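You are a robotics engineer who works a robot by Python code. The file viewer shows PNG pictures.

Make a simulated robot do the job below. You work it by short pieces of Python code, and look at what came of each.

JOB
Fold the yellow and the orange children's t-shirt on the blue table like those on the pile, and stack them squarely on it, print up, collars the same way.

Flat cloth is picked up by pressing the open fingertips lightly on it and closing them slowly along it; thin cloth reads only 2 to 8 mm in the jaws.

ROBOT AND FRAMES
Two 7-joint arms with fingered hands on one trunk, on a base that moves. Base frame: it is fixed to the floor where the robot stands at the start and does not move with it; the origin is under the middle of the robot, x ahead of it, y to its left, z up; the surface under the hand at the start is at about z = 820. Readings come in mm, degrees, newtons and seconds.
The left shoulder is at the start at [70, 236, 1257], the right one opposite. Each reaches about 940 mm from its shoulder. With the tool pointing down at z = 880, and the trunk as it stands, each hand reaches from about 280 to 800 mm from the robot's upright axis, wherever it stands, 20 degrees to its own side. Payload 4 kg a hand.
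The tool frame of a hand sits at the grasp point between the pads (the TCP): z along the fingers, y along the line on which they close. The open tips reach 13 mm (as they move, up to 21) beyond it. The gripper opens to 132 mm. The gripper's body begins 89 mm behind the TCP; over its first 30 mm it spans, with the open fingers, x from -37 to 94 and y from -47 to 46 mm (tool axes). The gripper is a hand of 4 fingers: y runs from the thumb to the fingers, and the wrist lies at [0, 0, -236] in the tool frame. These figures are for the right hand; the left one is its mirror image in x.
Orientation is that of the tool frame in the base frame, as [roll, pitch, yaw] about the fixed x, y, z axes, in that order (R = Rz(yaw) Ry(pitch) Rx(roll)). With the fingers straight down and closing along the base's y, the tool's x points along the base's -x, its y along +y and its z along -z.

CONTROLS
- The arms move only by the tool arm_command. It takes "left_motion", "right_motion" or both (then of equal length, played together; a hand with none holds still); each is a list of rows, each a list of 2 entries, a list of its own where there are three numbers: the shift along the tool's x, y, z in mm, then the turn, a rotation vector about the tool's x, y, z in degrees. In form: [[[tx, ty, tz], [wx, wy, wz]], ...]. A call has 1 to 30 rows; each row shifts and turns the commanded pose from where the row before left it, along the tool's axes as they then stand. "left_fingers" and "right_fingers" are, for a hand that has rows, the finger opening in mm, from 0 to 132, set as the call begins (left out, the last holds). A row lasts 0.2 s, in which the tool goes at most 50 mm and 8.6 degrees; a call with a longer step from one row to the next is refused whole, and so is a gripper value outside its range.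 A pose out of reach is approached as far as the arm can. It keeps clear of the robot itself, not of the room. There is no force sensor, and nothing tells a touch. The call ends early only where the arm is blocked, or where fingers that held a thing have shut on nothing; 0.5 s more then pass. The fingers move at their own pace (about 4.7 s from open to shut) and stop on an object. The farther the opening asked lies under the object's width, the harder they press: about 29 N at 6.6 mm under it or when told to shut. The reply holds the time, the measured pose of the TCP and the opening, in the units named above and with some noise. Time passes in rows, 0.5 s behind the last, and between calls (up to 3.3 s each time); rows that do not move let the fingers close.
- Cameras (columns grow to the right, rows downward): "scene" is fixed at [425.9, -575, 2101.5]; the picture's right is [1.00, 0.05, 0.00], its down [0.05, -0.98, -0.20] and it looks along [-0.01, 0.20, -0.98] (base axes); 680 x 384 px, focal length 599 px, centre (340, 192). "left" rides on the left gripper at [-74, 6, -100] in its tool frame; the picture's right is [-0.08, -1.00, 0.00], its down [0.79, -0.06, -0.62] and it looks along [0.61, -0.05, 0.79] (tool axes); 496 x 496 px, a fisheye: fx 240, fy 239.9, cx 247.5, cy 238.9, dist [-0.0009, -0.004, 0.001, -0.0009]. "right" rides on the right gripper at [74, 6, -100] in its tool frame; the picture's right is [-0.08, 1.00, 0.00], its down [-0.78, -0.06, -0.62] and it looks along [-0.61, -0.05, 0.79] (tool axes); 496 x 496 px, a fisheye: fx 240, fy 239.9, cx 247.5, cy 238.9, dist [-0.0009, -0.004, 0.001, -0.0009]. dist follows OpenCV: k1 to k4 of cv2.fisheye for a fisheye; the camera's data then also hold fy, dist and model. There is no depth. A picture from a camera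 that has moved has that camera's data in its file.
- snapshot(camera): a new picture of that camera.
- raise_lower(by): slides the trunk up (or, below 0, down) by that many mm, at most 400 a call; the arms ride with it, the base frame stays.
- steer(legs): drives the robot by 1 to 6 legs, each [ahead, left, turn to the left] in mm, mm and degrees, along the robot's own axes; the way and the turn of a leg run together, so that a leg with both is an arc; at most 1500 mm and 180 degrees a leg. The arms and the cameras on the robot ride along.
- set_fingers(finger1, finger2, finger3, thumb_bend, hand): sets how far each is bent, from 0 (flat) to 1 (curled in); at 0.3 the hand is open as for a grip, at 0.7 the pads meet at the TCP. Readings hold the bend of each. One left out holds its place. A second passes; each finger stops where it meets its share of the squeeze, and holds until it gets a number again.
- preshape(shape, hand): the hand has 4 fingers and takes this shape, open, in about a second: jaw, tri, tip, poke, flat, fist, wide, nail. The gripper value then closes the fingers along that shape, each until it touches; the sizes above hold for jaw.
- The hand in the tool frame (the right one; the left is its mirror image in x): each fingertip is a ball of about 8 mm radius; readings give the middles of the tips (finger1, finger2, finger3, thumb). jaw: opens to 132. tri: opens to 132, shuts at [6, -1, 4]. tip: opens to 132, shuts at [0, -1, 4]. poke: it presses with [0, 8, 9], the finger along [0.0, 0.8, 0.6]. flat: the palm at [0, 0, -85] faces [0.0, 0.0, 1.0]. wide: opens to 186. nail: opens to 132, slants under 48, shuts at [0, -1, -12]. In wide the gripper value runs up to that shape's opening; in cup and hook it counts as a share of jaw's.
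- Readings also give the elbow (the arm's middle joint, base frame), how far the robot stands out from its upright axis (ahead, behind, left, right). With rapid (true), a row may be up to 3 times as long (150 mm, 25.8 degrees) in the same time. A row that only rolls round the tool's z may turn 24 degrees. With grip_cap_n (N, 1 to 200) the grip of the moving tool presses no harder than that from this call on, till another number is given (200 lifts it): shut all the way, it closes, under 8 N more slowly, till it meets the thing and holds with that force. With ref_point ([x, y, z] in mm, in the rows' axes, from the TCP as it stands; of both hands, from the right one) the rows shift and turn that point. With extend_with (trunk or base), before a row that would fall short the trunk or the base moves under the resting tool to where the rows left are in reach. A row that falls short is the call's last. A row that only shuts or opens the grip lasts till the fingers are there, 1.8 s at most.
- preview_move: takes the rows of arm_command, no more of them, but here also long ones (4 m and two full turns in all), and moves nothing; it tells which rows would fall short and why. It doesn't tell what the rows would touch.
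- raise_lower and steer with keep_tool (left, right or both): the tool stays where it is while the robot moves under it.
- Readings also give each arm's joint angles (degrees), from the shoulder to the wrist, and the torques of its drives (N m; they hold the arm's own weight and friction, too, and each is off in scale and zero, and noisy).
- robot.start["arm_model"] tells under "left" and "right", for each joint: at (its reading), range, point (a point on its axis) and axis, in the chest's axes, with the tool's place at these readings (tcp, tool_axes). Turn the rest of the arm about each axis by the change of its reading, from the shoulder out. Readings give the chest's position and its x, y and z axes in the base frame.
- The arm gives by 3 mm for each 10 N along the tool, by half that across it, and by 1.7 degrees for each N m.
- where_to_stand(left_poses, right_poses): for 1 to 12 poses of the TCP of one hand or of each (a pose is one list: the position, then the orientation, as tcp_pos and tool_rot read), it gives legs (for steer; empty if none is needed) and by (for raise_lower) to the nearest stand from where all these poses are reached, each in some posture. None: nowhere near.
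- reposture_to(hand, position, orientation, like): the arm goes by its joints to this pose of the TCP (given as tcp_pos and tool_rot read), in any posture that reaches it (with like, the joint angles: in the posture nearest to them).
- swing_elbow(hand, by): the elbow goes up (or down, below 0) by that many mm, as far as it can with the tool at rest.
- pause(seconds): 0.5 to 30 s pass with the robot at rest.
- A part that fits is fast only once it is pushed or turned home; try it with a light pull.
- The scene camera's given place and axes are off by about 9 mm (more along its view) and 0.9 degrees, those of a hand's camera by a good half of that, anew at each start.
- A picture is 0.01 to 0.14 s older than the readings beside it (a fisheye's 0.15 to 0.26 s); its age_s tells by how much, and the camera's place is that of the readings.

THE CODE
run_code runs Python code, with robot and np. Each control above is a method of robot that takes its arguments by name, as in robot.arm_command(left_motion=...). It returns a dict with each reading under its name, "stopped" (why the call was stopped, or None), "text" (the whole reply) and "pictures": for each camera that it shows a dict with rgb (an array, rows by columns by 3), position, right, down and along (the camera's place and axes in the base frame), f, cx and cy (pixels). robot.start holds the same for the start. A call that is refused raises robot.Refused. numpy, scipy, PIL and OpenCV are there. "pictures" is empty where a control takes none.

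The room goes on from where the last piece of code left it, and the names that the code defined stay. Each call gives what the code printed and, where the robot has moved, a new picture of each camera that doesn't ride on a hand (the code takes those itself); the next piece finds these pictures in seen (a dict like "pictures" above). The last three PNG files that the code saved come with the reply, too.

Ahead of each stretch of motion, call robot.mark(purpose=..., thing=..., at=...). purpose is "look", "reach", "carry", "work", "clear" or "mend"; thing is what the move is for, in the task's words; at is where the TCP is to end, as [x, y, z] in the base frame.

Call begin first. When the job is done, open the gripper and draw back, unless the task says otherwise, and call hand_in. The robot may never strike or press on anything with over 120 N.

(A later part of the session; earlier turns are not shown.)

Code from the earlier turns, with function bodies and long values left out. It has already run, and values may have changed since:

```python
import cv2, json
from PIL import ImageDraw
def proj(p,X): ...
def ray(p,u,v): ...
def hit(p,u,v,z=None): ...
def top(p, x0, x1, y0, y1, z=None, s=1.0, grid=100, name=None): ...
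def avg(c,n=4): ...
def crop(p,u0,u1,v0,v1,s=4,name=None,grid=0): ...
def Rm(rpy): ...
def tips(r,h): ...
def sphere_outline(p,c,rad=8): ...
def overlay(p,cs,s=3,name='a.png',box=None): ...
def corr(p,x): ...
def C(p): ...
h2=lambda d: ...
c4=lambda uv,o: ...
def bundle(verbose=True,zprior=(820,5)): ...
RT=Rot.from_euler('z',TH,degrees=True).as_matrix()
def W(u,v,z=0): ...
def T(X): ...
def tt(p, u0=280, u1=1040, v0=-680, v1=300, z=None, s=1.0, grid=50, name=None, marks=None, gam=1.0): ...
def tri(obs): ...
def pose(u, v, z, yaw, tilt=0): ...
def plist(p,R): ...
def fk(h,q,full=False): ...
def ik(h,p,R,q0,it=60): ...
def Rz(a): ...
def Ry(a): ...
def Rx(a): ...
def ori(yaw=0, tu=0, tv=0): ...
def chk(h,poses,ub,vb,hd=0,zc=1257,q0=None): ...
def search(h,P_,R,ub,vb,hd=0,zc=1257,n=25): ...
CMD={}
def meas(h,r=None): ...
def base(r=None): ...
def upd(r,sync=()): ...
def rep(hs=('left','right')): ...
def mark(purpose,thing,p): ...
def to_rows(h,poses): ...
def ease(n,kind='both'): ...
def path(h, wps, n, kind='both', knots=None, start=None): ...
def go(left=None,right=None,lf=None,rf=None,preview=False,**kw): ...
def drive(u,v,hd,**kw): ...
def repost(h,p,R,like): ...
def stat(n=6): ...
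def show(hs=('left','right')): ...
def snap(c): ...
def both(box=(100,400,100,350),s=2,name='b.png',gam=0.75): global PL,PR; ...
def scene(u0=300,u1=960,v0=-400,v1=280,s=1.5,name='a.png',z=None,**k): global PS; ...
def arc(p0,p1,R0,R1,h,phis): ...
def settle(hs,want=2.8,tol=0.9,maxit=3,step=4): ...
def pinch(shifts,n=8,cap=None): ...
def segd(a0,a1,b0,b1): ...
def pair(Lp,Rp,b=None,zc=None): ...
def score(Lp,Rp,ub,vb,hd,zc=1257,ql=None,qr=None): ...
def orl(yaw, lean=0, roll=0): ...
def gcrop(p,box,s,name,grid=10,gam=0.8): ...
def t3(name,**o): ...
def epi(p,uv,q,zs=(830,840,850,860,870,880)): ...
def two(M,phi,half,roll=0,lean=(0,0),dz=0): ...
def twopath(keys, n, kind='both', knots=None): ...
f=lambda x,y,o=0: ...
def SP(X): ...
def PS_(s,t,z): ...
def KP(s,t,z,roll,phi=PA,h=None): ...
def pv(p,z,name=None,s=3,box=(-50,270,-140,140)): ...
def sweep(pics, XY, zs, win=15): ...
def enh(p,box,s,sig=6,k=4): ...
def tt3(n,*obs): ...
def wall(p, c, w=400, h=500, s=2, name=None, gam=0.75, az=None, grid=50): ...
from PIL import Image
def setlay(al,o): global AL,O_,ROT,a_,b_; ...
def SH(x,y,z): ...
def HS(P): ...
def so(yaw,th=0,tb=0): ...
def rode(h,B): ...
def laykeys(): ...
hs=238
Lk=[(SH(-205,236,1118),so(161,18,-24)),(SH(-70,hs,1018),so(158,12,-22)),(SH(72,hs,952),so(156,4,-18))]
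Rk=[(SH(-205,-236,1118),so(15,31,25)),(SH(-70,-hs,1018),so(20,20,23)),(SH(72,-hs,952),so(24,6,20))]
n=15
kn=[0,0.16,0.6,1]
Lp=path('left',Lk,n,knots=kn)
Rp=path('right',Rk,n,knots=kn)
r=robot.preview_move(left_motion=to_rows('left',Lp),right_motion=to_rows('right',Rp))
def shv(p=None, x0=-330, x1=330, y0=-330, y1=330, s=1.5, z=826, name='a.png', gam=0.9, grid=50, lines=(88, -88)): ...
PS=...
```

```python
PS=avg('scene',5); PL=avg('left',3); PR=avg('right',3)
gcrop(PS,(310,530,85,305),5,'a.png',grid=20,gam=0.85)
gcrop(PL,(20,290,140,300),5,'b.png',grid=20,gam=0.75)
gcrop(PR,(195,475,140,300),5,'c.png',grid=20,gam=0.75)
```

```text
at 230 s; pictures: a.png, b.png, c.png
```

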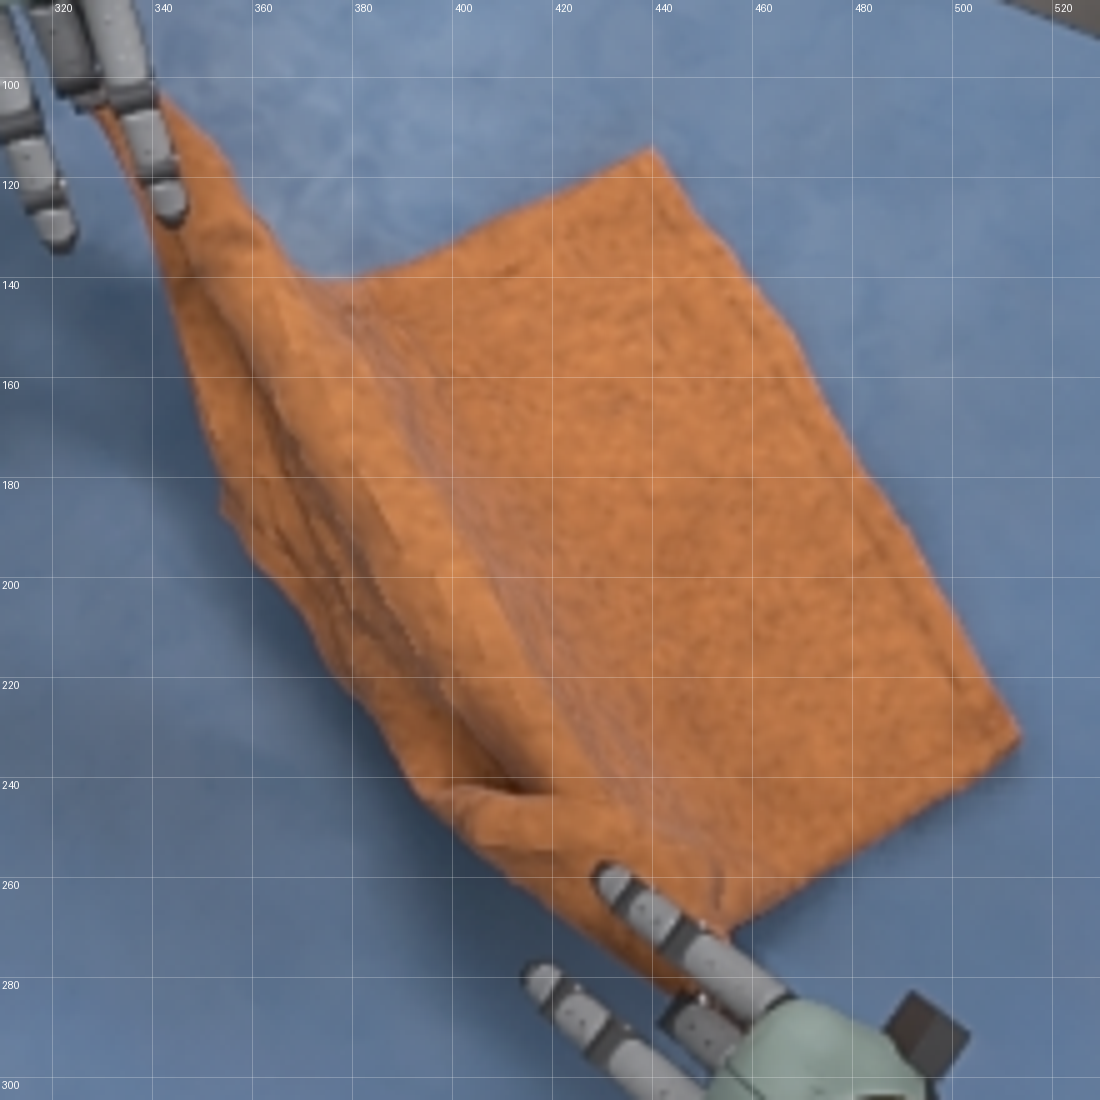

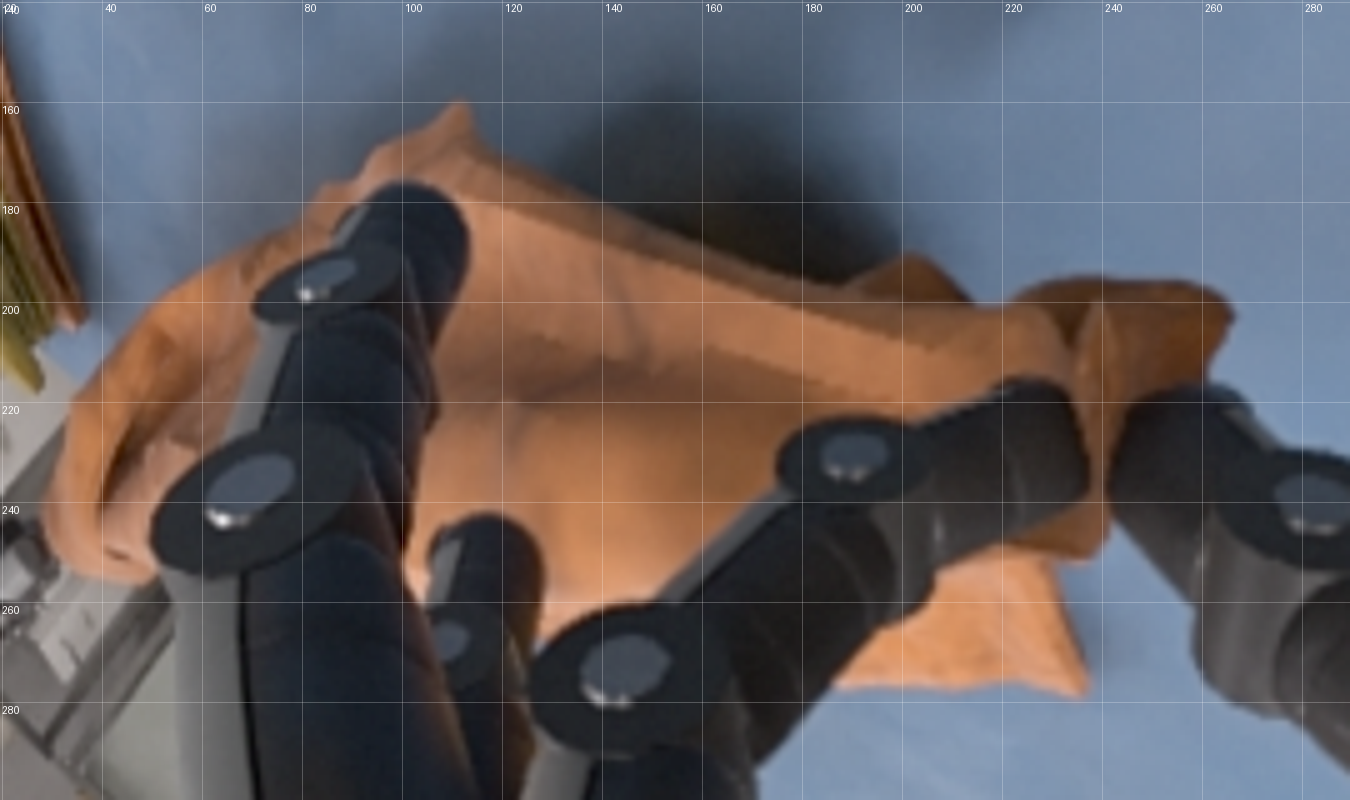

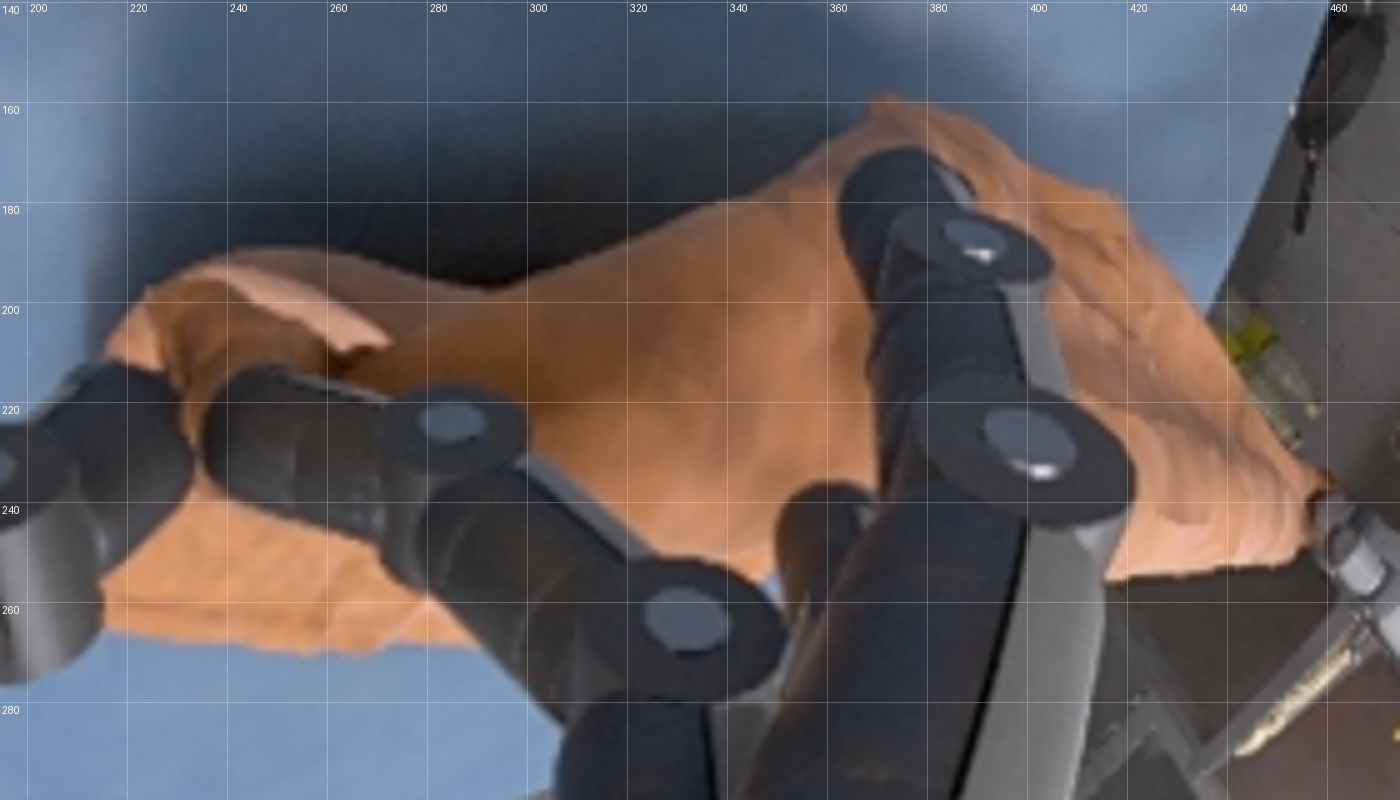

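```python
print(HS(t3('cL',l=(111,160),r=(418,179),s=(354,186))).round(0))
print(HS(t3('cR',l=(86,177),r=(370,159),s=(378,222))).round(0))
print(HS(t3('cR2',l=(86,177),r=(370,159))).round(0))
for nm,xy in dict(hemL=(440,114),hemR=(514,232),sideL=(385,139),sideR=(457,270)).items(): print(nm,HS(T(hit(C(PS),*xy,826))).round(0))
for nm,xy in dict(crest=(397,198),feat=(397,242),feat2=(420,243)).items(): print(nm,[HS(T(hit(C(PS),*xy,z))).round(0).tolist() for z in (880,920,955)])
```

```text
cL [ 503. -114.  865.] [2.3, 2.8, 0.7]
[117.  64. 865.]
cR [ 586. -162.  845.] [4.2, 8.1, 7.0]
[109. -32. 845.]
cR2 [ 594. -166.  845.] [3.7, 3.7]
[107. -40. 845.]
hemL [-140.  109.  826.]
hemR [-125. -197.  826.]
sideL [ -4. 125. 826.]
sideR [  24. -199.  826.]
crest [[57.0, -9.0, 880.0], [64.0, -14.0, 920.0], [71.0, -19.0, 955.0]]
feat [[107.0, -86.0, 880.0], [113.0, -89.0, 920.0], [118.0, -91.0, 955.0]]
feat2 [[68.0, -113.0, 880.0], [75.0, -115.0, 920.0], [82.0, -116.0, 955.0]]
at 230 s; pictures: none, as the robot has not moved
```

```python
Lk=[(SH(68,hs,925),None),(SH(40,hs-2,885),so(155,6,-20))]
Rk=[(SH(68,-hs,925),None),(SH(40,-hs+2,885),so(25,6,21))]
Lp=path('left',Lk,7); Rp=path('right',Rk,7)
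mark('carry','orange t-shirt',Rk[-1][0])
go(Lp,Rp); show(['left','right'])
PS=avg('scene',3); shv(); both((20,490,0,330),2,'b.png')
```

```text
left z 885.0 err [ 2.1 -1.4 -0.4] w 0.0 tq [18.23, -0.48, 8.33, 3.24, -0.55, 0.02, -0.15] tips [[77.7, 4.0], [6.7, 5.6], [78.1, 4.0], [-9.6, 3.5]]
right z 885.0 err [ 0.3  0.1 -2.9] w 11.2 tq [20.43, -0.49, 7.05, -4.31, 0.27, -0.51, -0.03] tips [[78.6, 3.4], [5.6, 1.0], [77.5, 3.7], [-10.9, 0.7]]
at 232 s; pictures: scene, a.png, b.png
```

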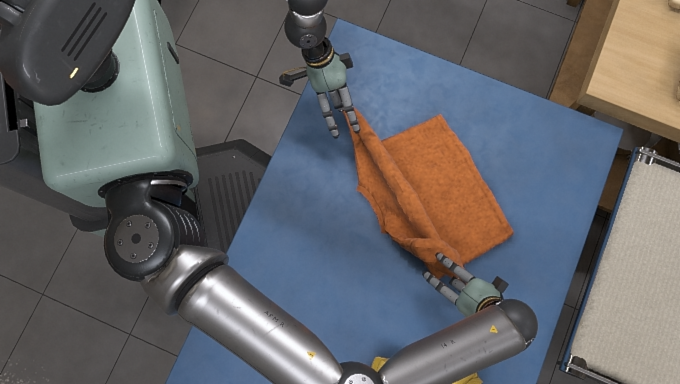

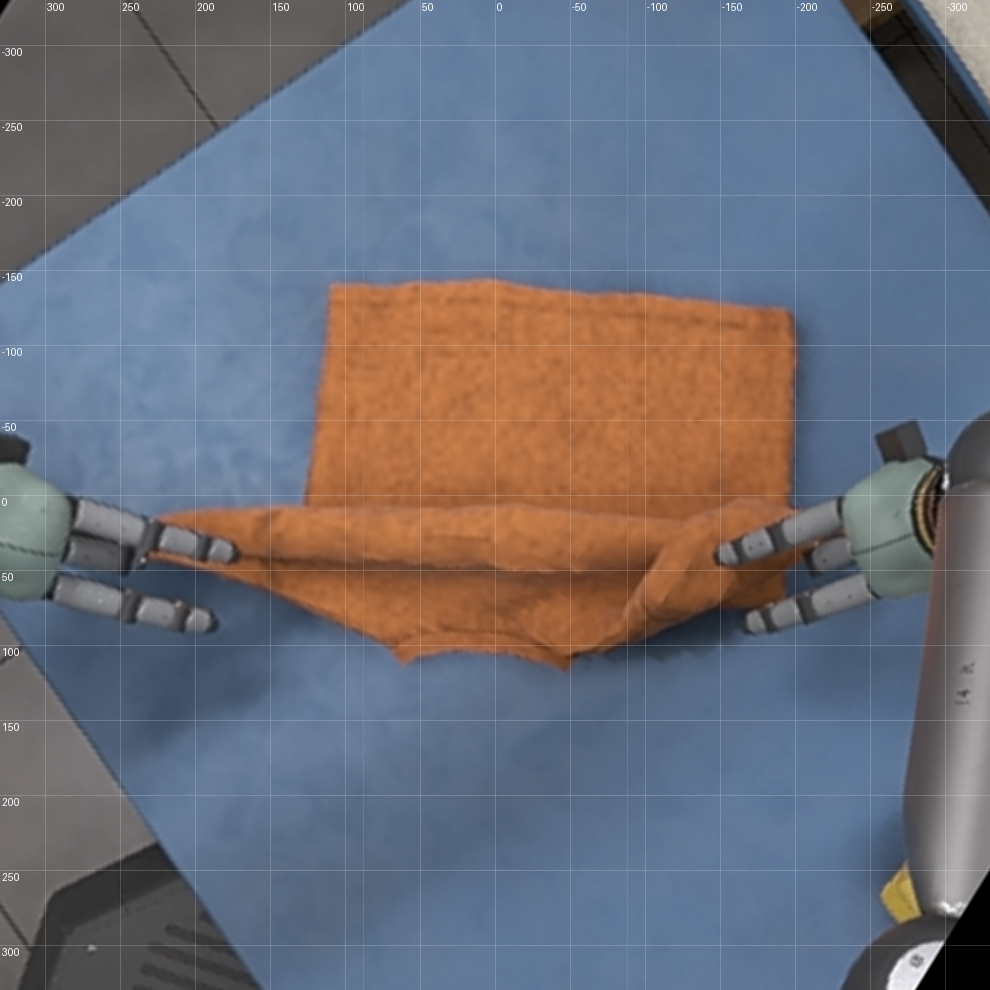

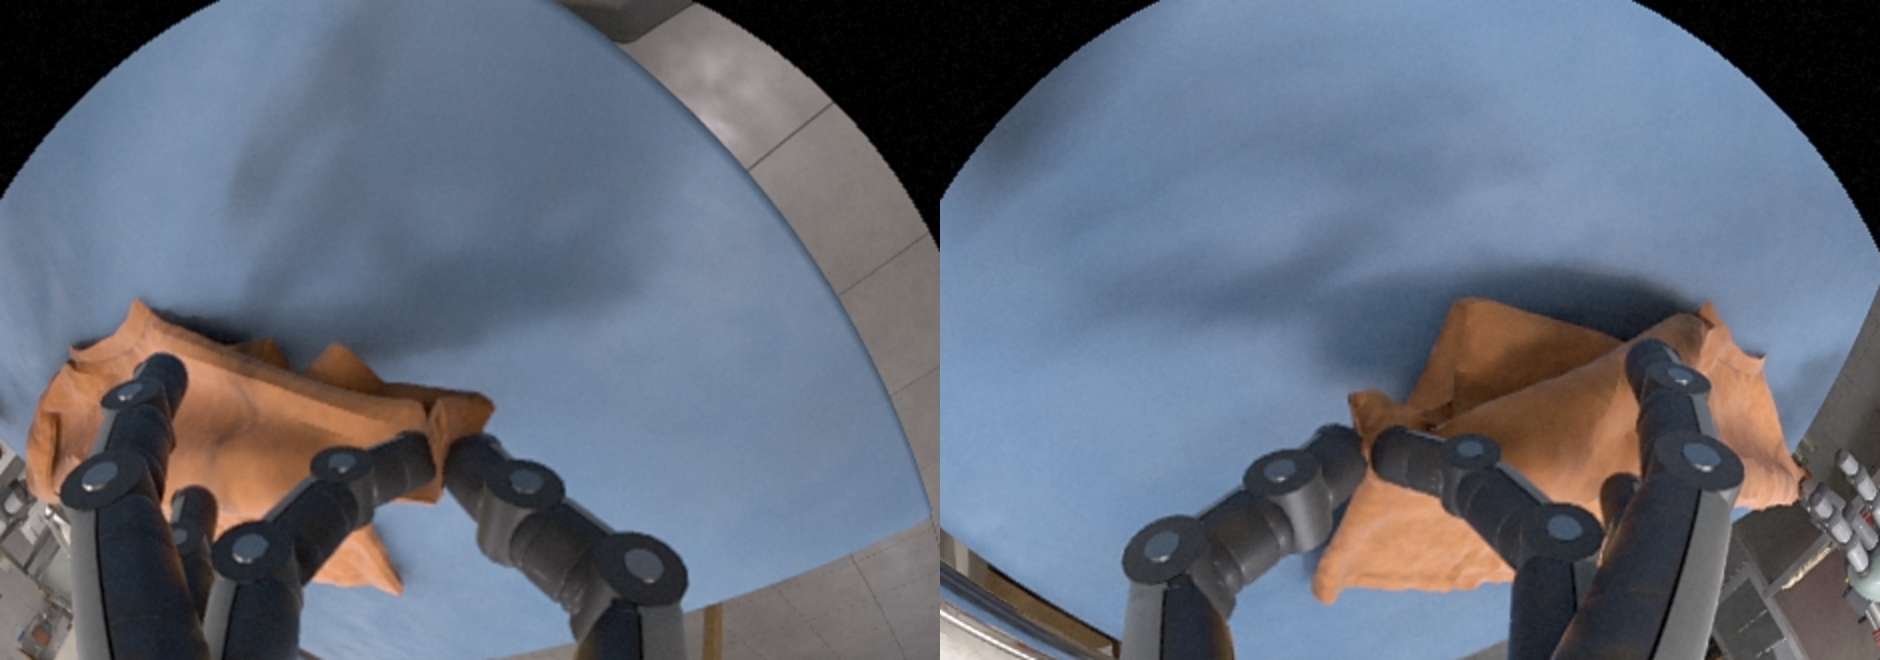

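```python
Lk=[(SH(60,hs-2,872),None),(SH(115,hs-2,864),so(154,2,-18))]
Rk=[(SH(60,-hs+2,872),None),(SH(115,-hs+4,864),so(26,4,19))]
Lp=path('left',Lk,7); Rp=path('right',Rk,7)
r=robot.preview_move(left_motion=to_rows('left',Lp),right_motion=to_rows('right',Rp)); print(r['text'])
if 'every row is in reach' in r['text']:
    mark('carry','orange t-shirt',Rk[-1][0])
    go(Lp,Rp); show(['left','right'])
    PS=avg('scene',3); shv(); both((20,490,0,330),2,'b.png')
```

```text
every row is in reach
left fingertips at the last pose, as now bent (base frame): [[323.0, -221.0, 877.0], [337.0, -149.0, 860.0], [368.0, -213.0, 884.0], [335.0, -132.0, 858.0]]
right fingertips at the last pose, as now bent (base frame): [[522.0, -511.0, 876.0], [596.0, -525.0, 865.0], [546.0, -473.0, 885.0], [610.0, -533.0, 860.0]]
left z 864.0 err [ 1.4 -1.4  0.1] w 0.0 tq [15.97, -0.99, 7.42, 4.07, -0.56, 0.37, -0.14] tips [[77.7, 4.0], [6.7, 5.6], [78.1, 4.0], [-9.6, 3.5]]
right z 864.0 err [ 0.3 -0.2 -2.2] w 11.2 tq [17.53, -1.05, 7.34, -3.34, 0.05, -0.43, -0.15] tips [[78.6, 3.4], [5.6, 1.0], [77.5, 3.7], [-10.9, 0.7]]
at 234 s; pictures: scene, a.png, b.png
```

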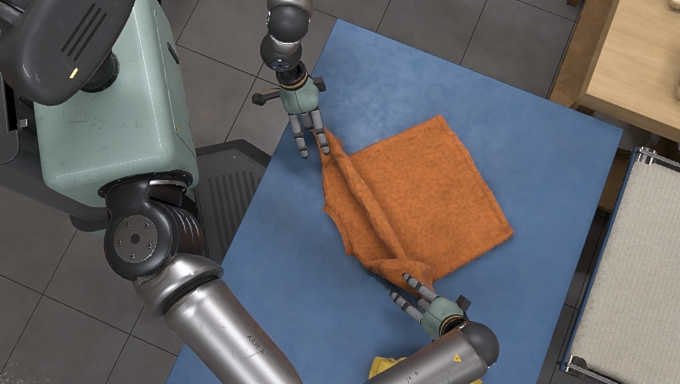

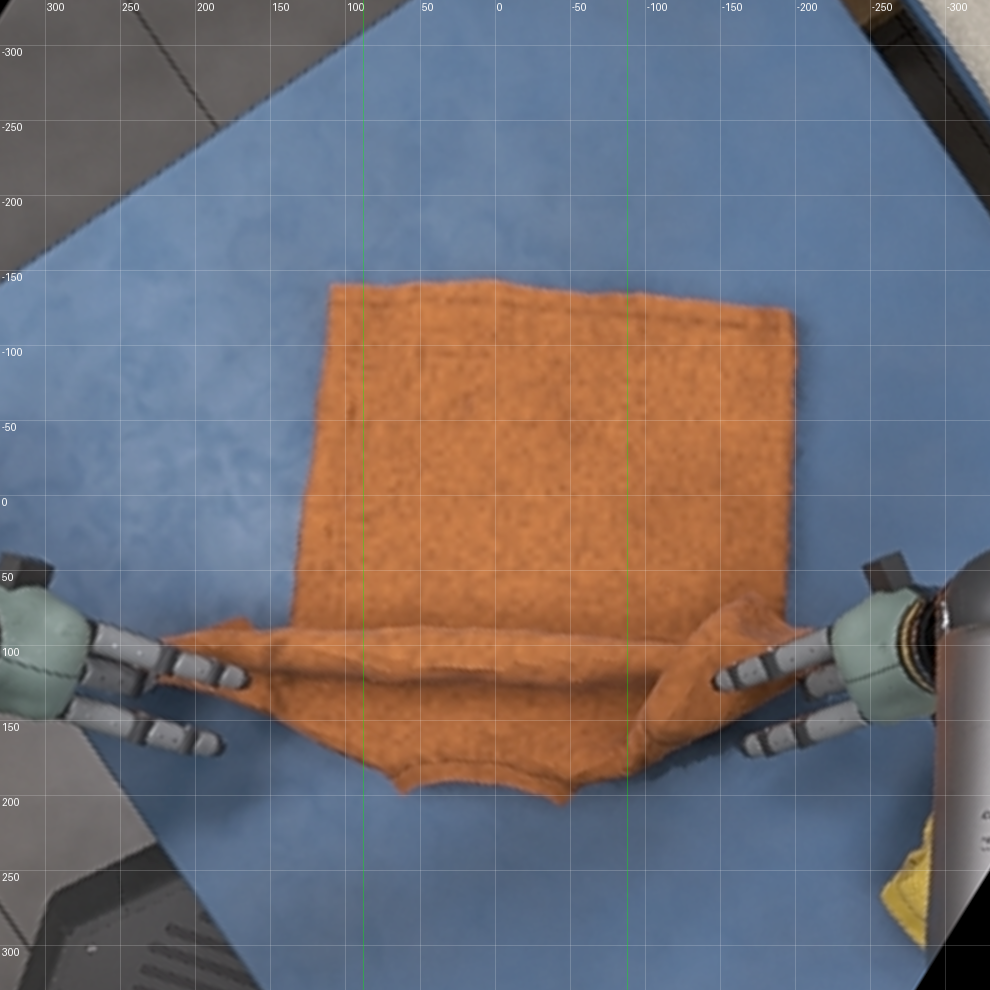

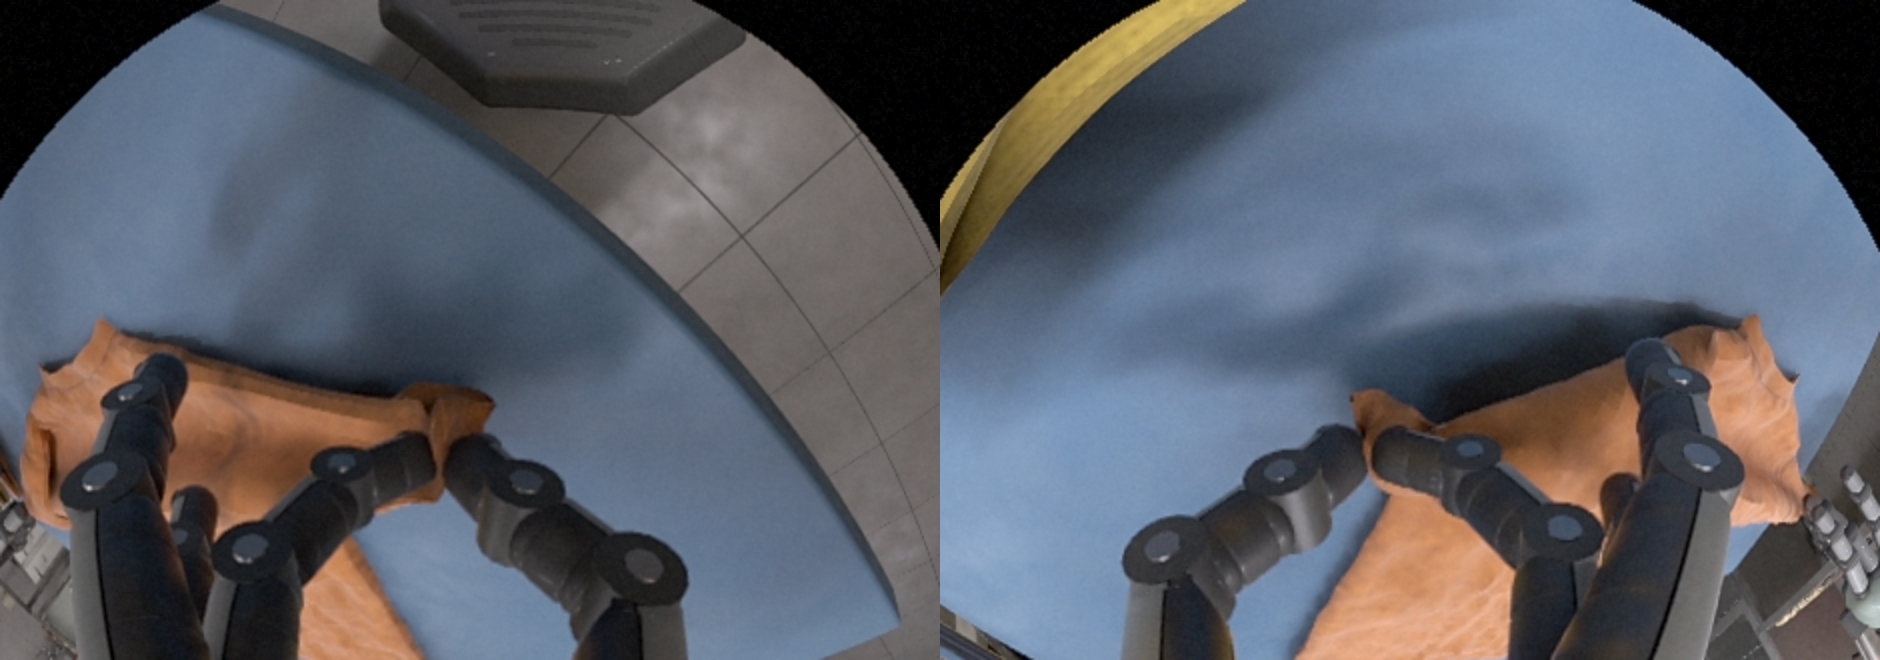

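```python
Lk=[(SH(195,226,852),so(152,0,-16))]
Rk=[(SH(170,-232,856),so(27,3,17))]
Lp=path('left',Lk,6); Rp=path('right',Rk,6)
print(Lk[0][0].round(0),Rk[0][0].round(0))
r=robot.preview_move(left_motion=to_rows('left',Lp),right_motion=to_rows('right',Rp)); print(r['text'])
if 'every row is in reach' in r['text']:
    mark('carry','orange t-shirt',Rk[-1][0])
    go(Lp,Rp); show(['left','right'])
    PS=avg('scene',3); shv(x0=-230,x1=400); both((20,490,60,420),2,'b.png')
```

```text
[325. -85. 852.] [ 715. -327.  856.]
every row is in reach
left fingertips at the last pose, as now bent (base frame): [[260.0, -274.0, 864.0], [277.0, -203.0, 848.0], [306.0, -268.0, 870.0], [275.0, -186.0, 847.0]]
right fingertips at the last pose, as now bent (base frame): [[475.0, -542.0, 866.0], [549.0, -555.0, 856.0], [498.0, -502.0, 875.0], [564.0, -562.0, 852.0]]
left z 852.0 err [ 1.3 -1.1 -0.4] w 0.0 tq [15.42, -0.06, 7.78, 4.09, -0.32, 0.38, -0.08] tips [[77.7, 4.0], [6.7, 5.6], [78.1, 4.0], [-9.6, 3.5]]
right z 856.0 err [ 0.6 -1.  -0.9] w 11.2 tq [14.22, -2.22, 8.05, -1.69, 0.05, -0.25, -0.03] tips [[78.6, 3.4], [5.6, 1.0], [77.5, 3.7], [-10.9, 0.7]]
at 236 s; pictures: scene, a.png, b.png
```

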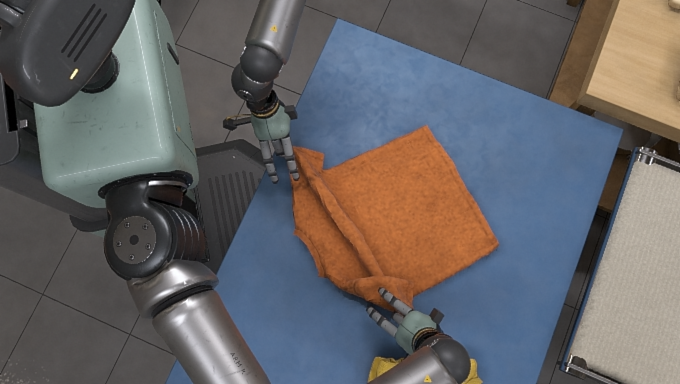

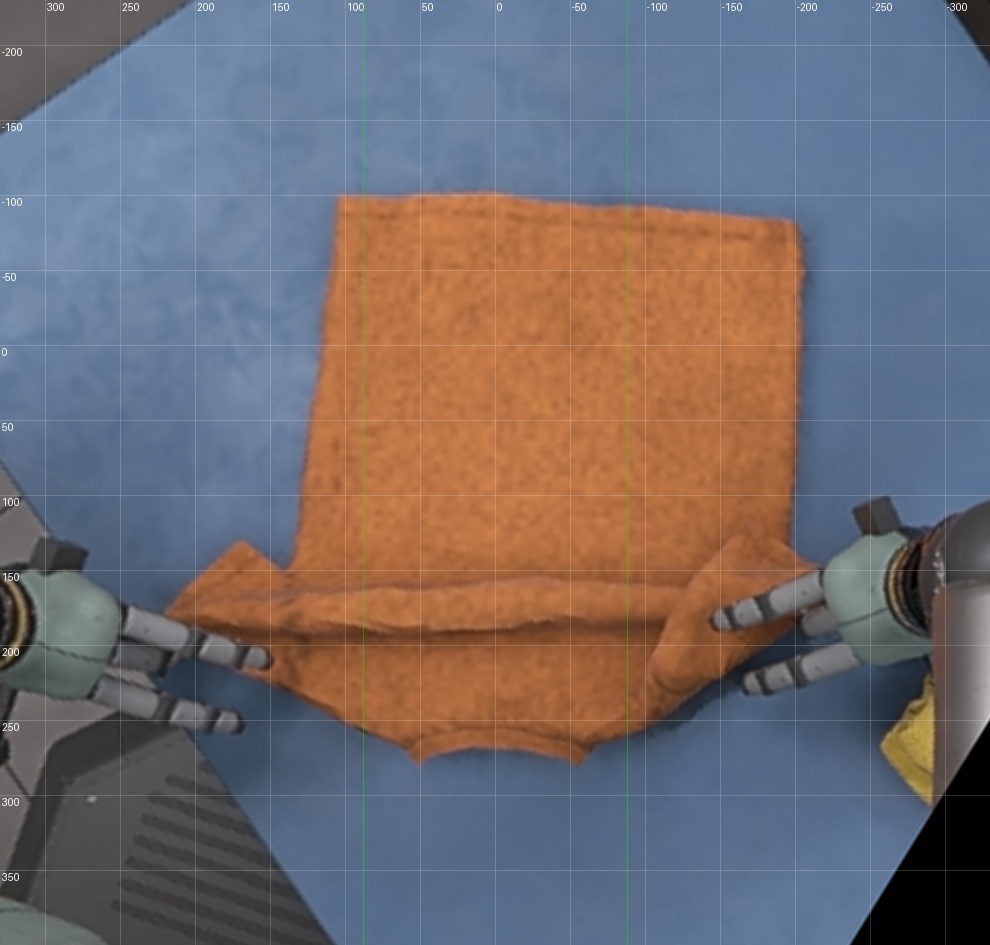

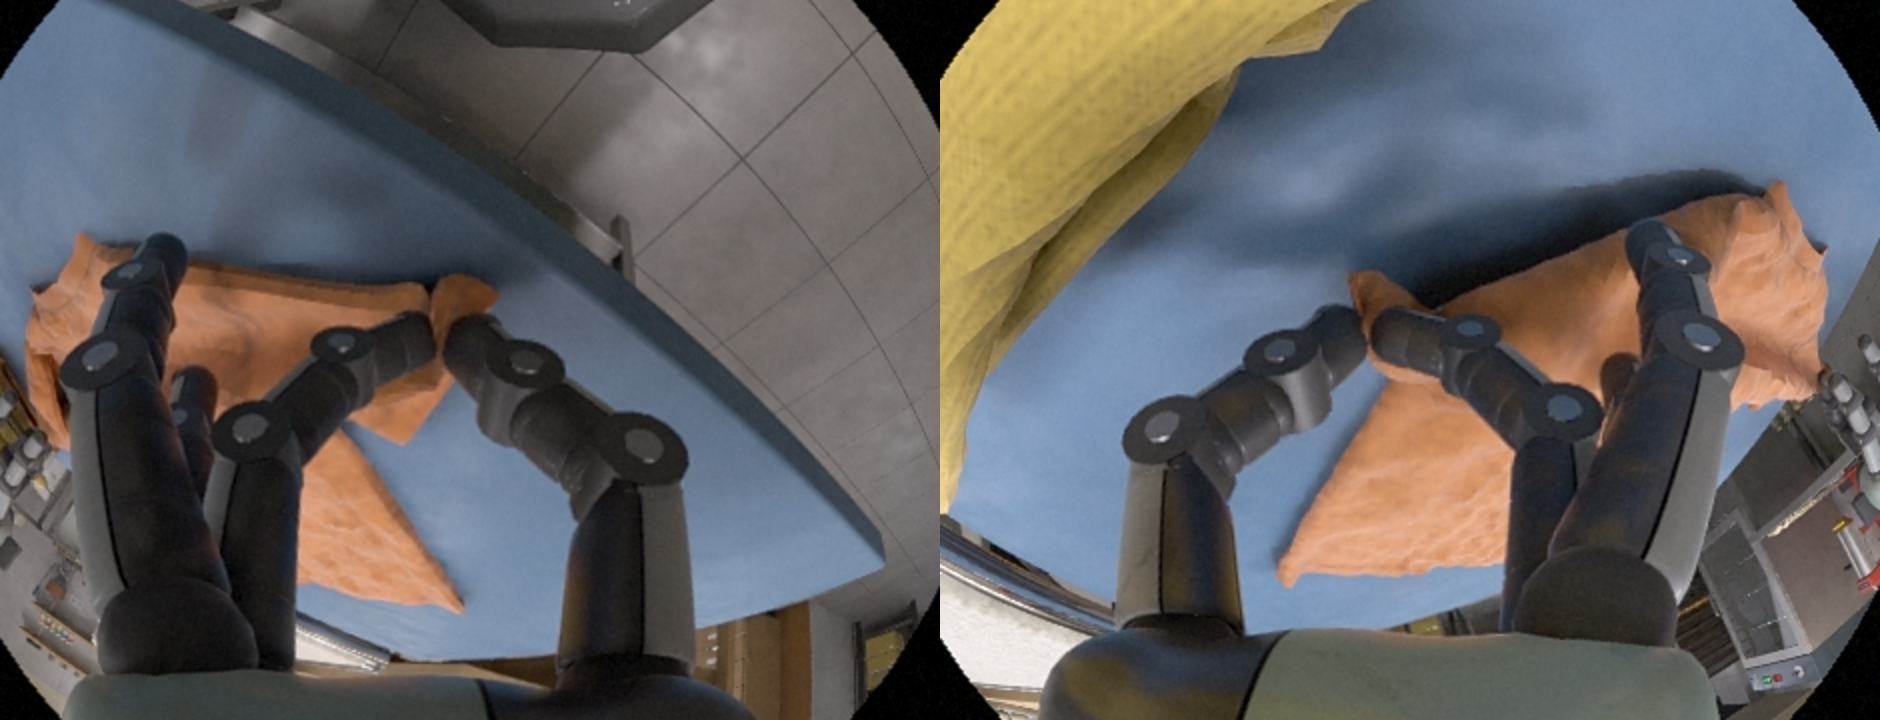

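```python
pl,Rl=CMD['left']; pr,Rr=CMD['right']
mark('clear','orange t-shirt',pr+[0,0,110])
Lp=[(pl+[0,0,-2]*1,Rl),(pl+[0,0,-4],Rl)]+[(pl+[0,0,-4],Rl)]*3
Rp=[(pr+[0,0,-3],Rr),(pr+[0,0,-6],Rr)]+[(pr+[0,0,-6],Rr)]*3
Lp+=path('left',[(pl+[0,0,35],None),(SH(150,235,985),so(125,0,-6))],8,start=Lp[-1])
Rp+=path('right',[(pr+[0,0,35],None),(SH(215,-200,990),so(15,0,8))],8,start=Rp[-1])
r=robot.preview_move(left_motion=to_rows('left',Lp),right_motion=to_rows('right',Rp)); print(r['text'][:200])
if 'every row is in reach' in r['text']:
    go(Lp,Rp,lf=50,rf=50); show(['left','right'])
    PS=avg('scene',3); shv(x0=-230,x1=400); both((20,490,60,420),2,'b.png')
```

```text
every row is in reach
left fingertips at the last pose, as now bent (base frame): [[258.0, -227.0, 984.0], [305.0, -169.0, 979.0], [301.0, -243.0, 987.0], [311.0, -153.0, 981.0]]
right fingertips at t
left z 985.0 err [ 1.  -1.   0.4] w 51.0 tq [15.04, 0.13, 8.95, -0.29, 0.0, 0.03, -0.16] tips [[102.9, -11.3], [33.3, 4.1], [103.0, -11.7], [-35.2, 4.0]]
right z 990.0 err [1.  0.1 0.2] w 50.4 tq [10.36, -10.51, 7.98, -1.71, 0.05, 0.16, -0.04] tips [[103.4, -12.1], [32.2, 4.5], [99.1, -8.6], [-35.4, 2.5]]
at 239 s; pictures: scene, a.png, b.png
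```

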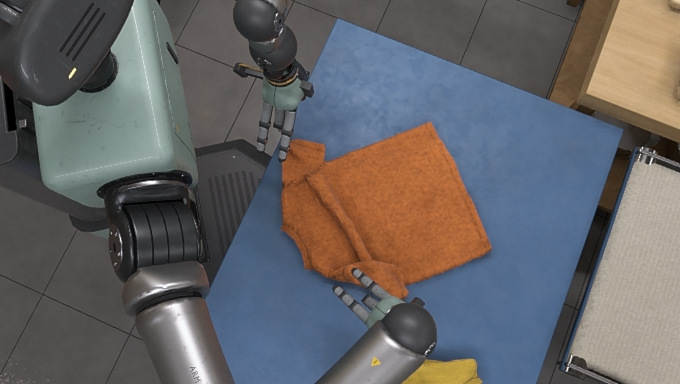

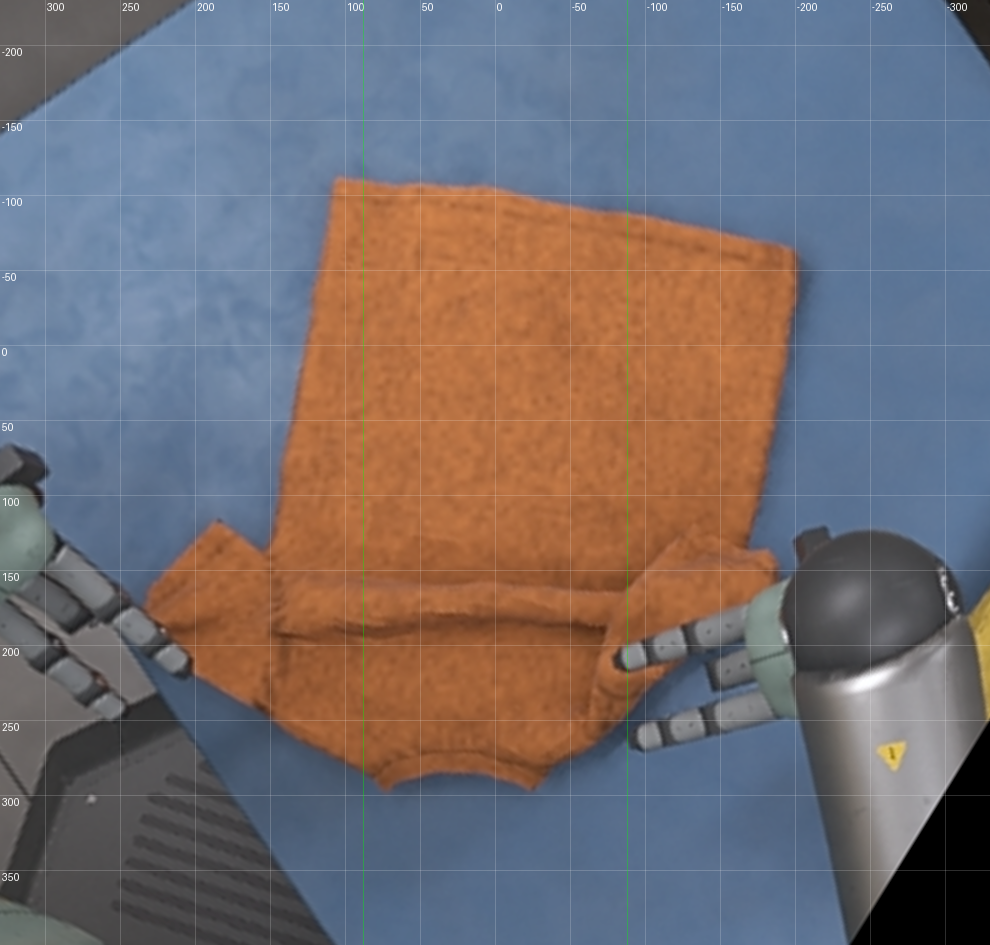

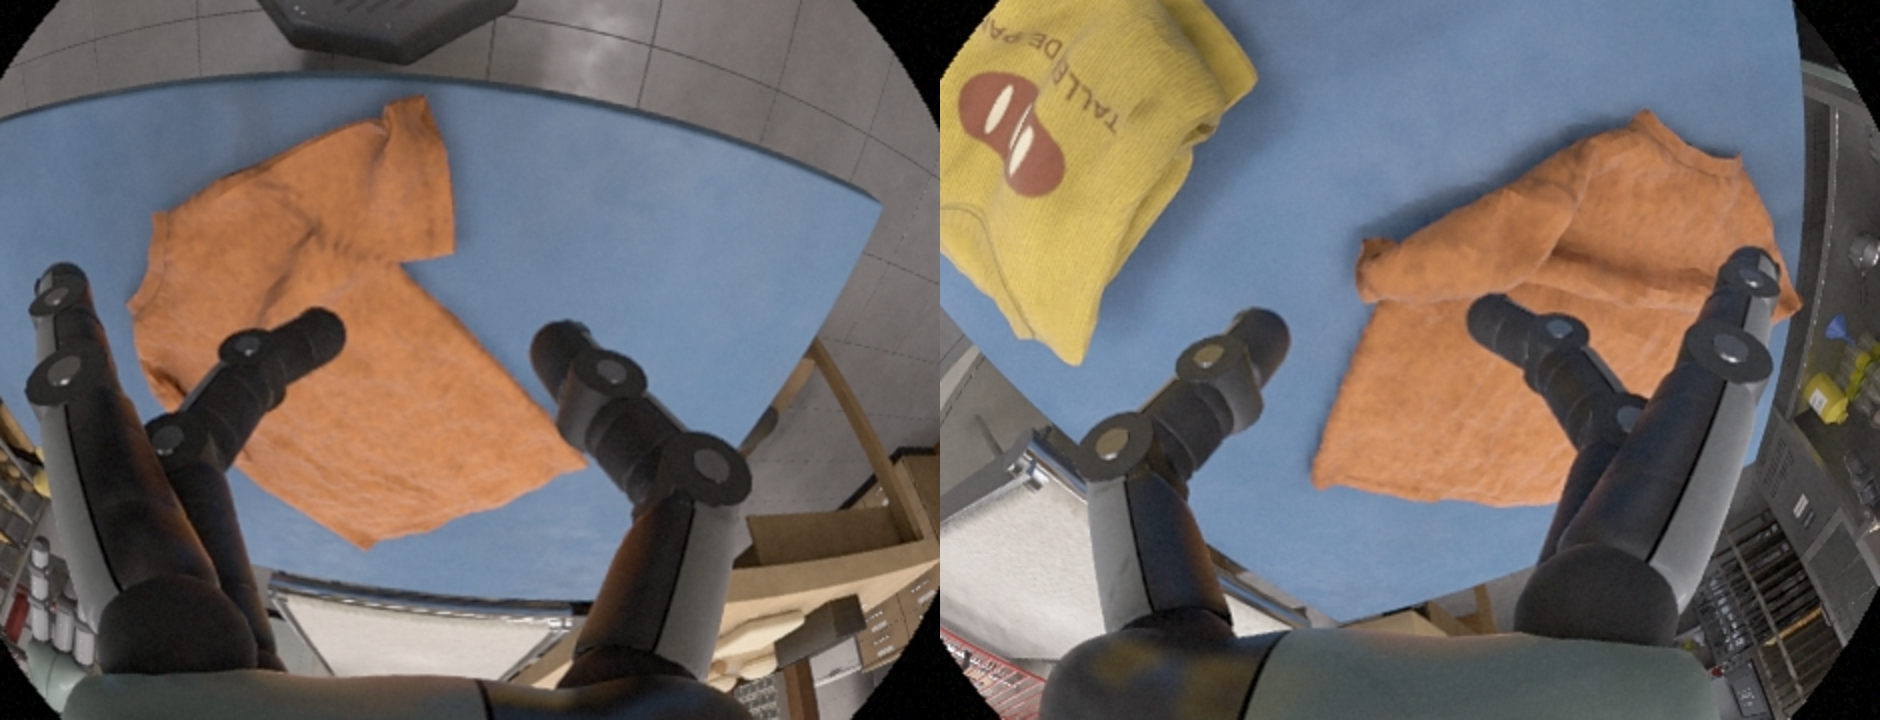

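```python
PR=avg('right',6); PL=avg('left',4); PS=avg('scene',6)
gcrop(PR,(215,415,105,255),7,'a.png',grid=20,gam=1.3)
gcrop(PS,(270,430,130,320),6,'c.png',grid=20,gam=1.0)
shv(PR,x0=-130,x1=330,y0=-260,y1=120,s=2.5,z=835,name='b.png',gam=1.3)
```

```text
at 239 s; pictures: a.png, c.png, b.png
```

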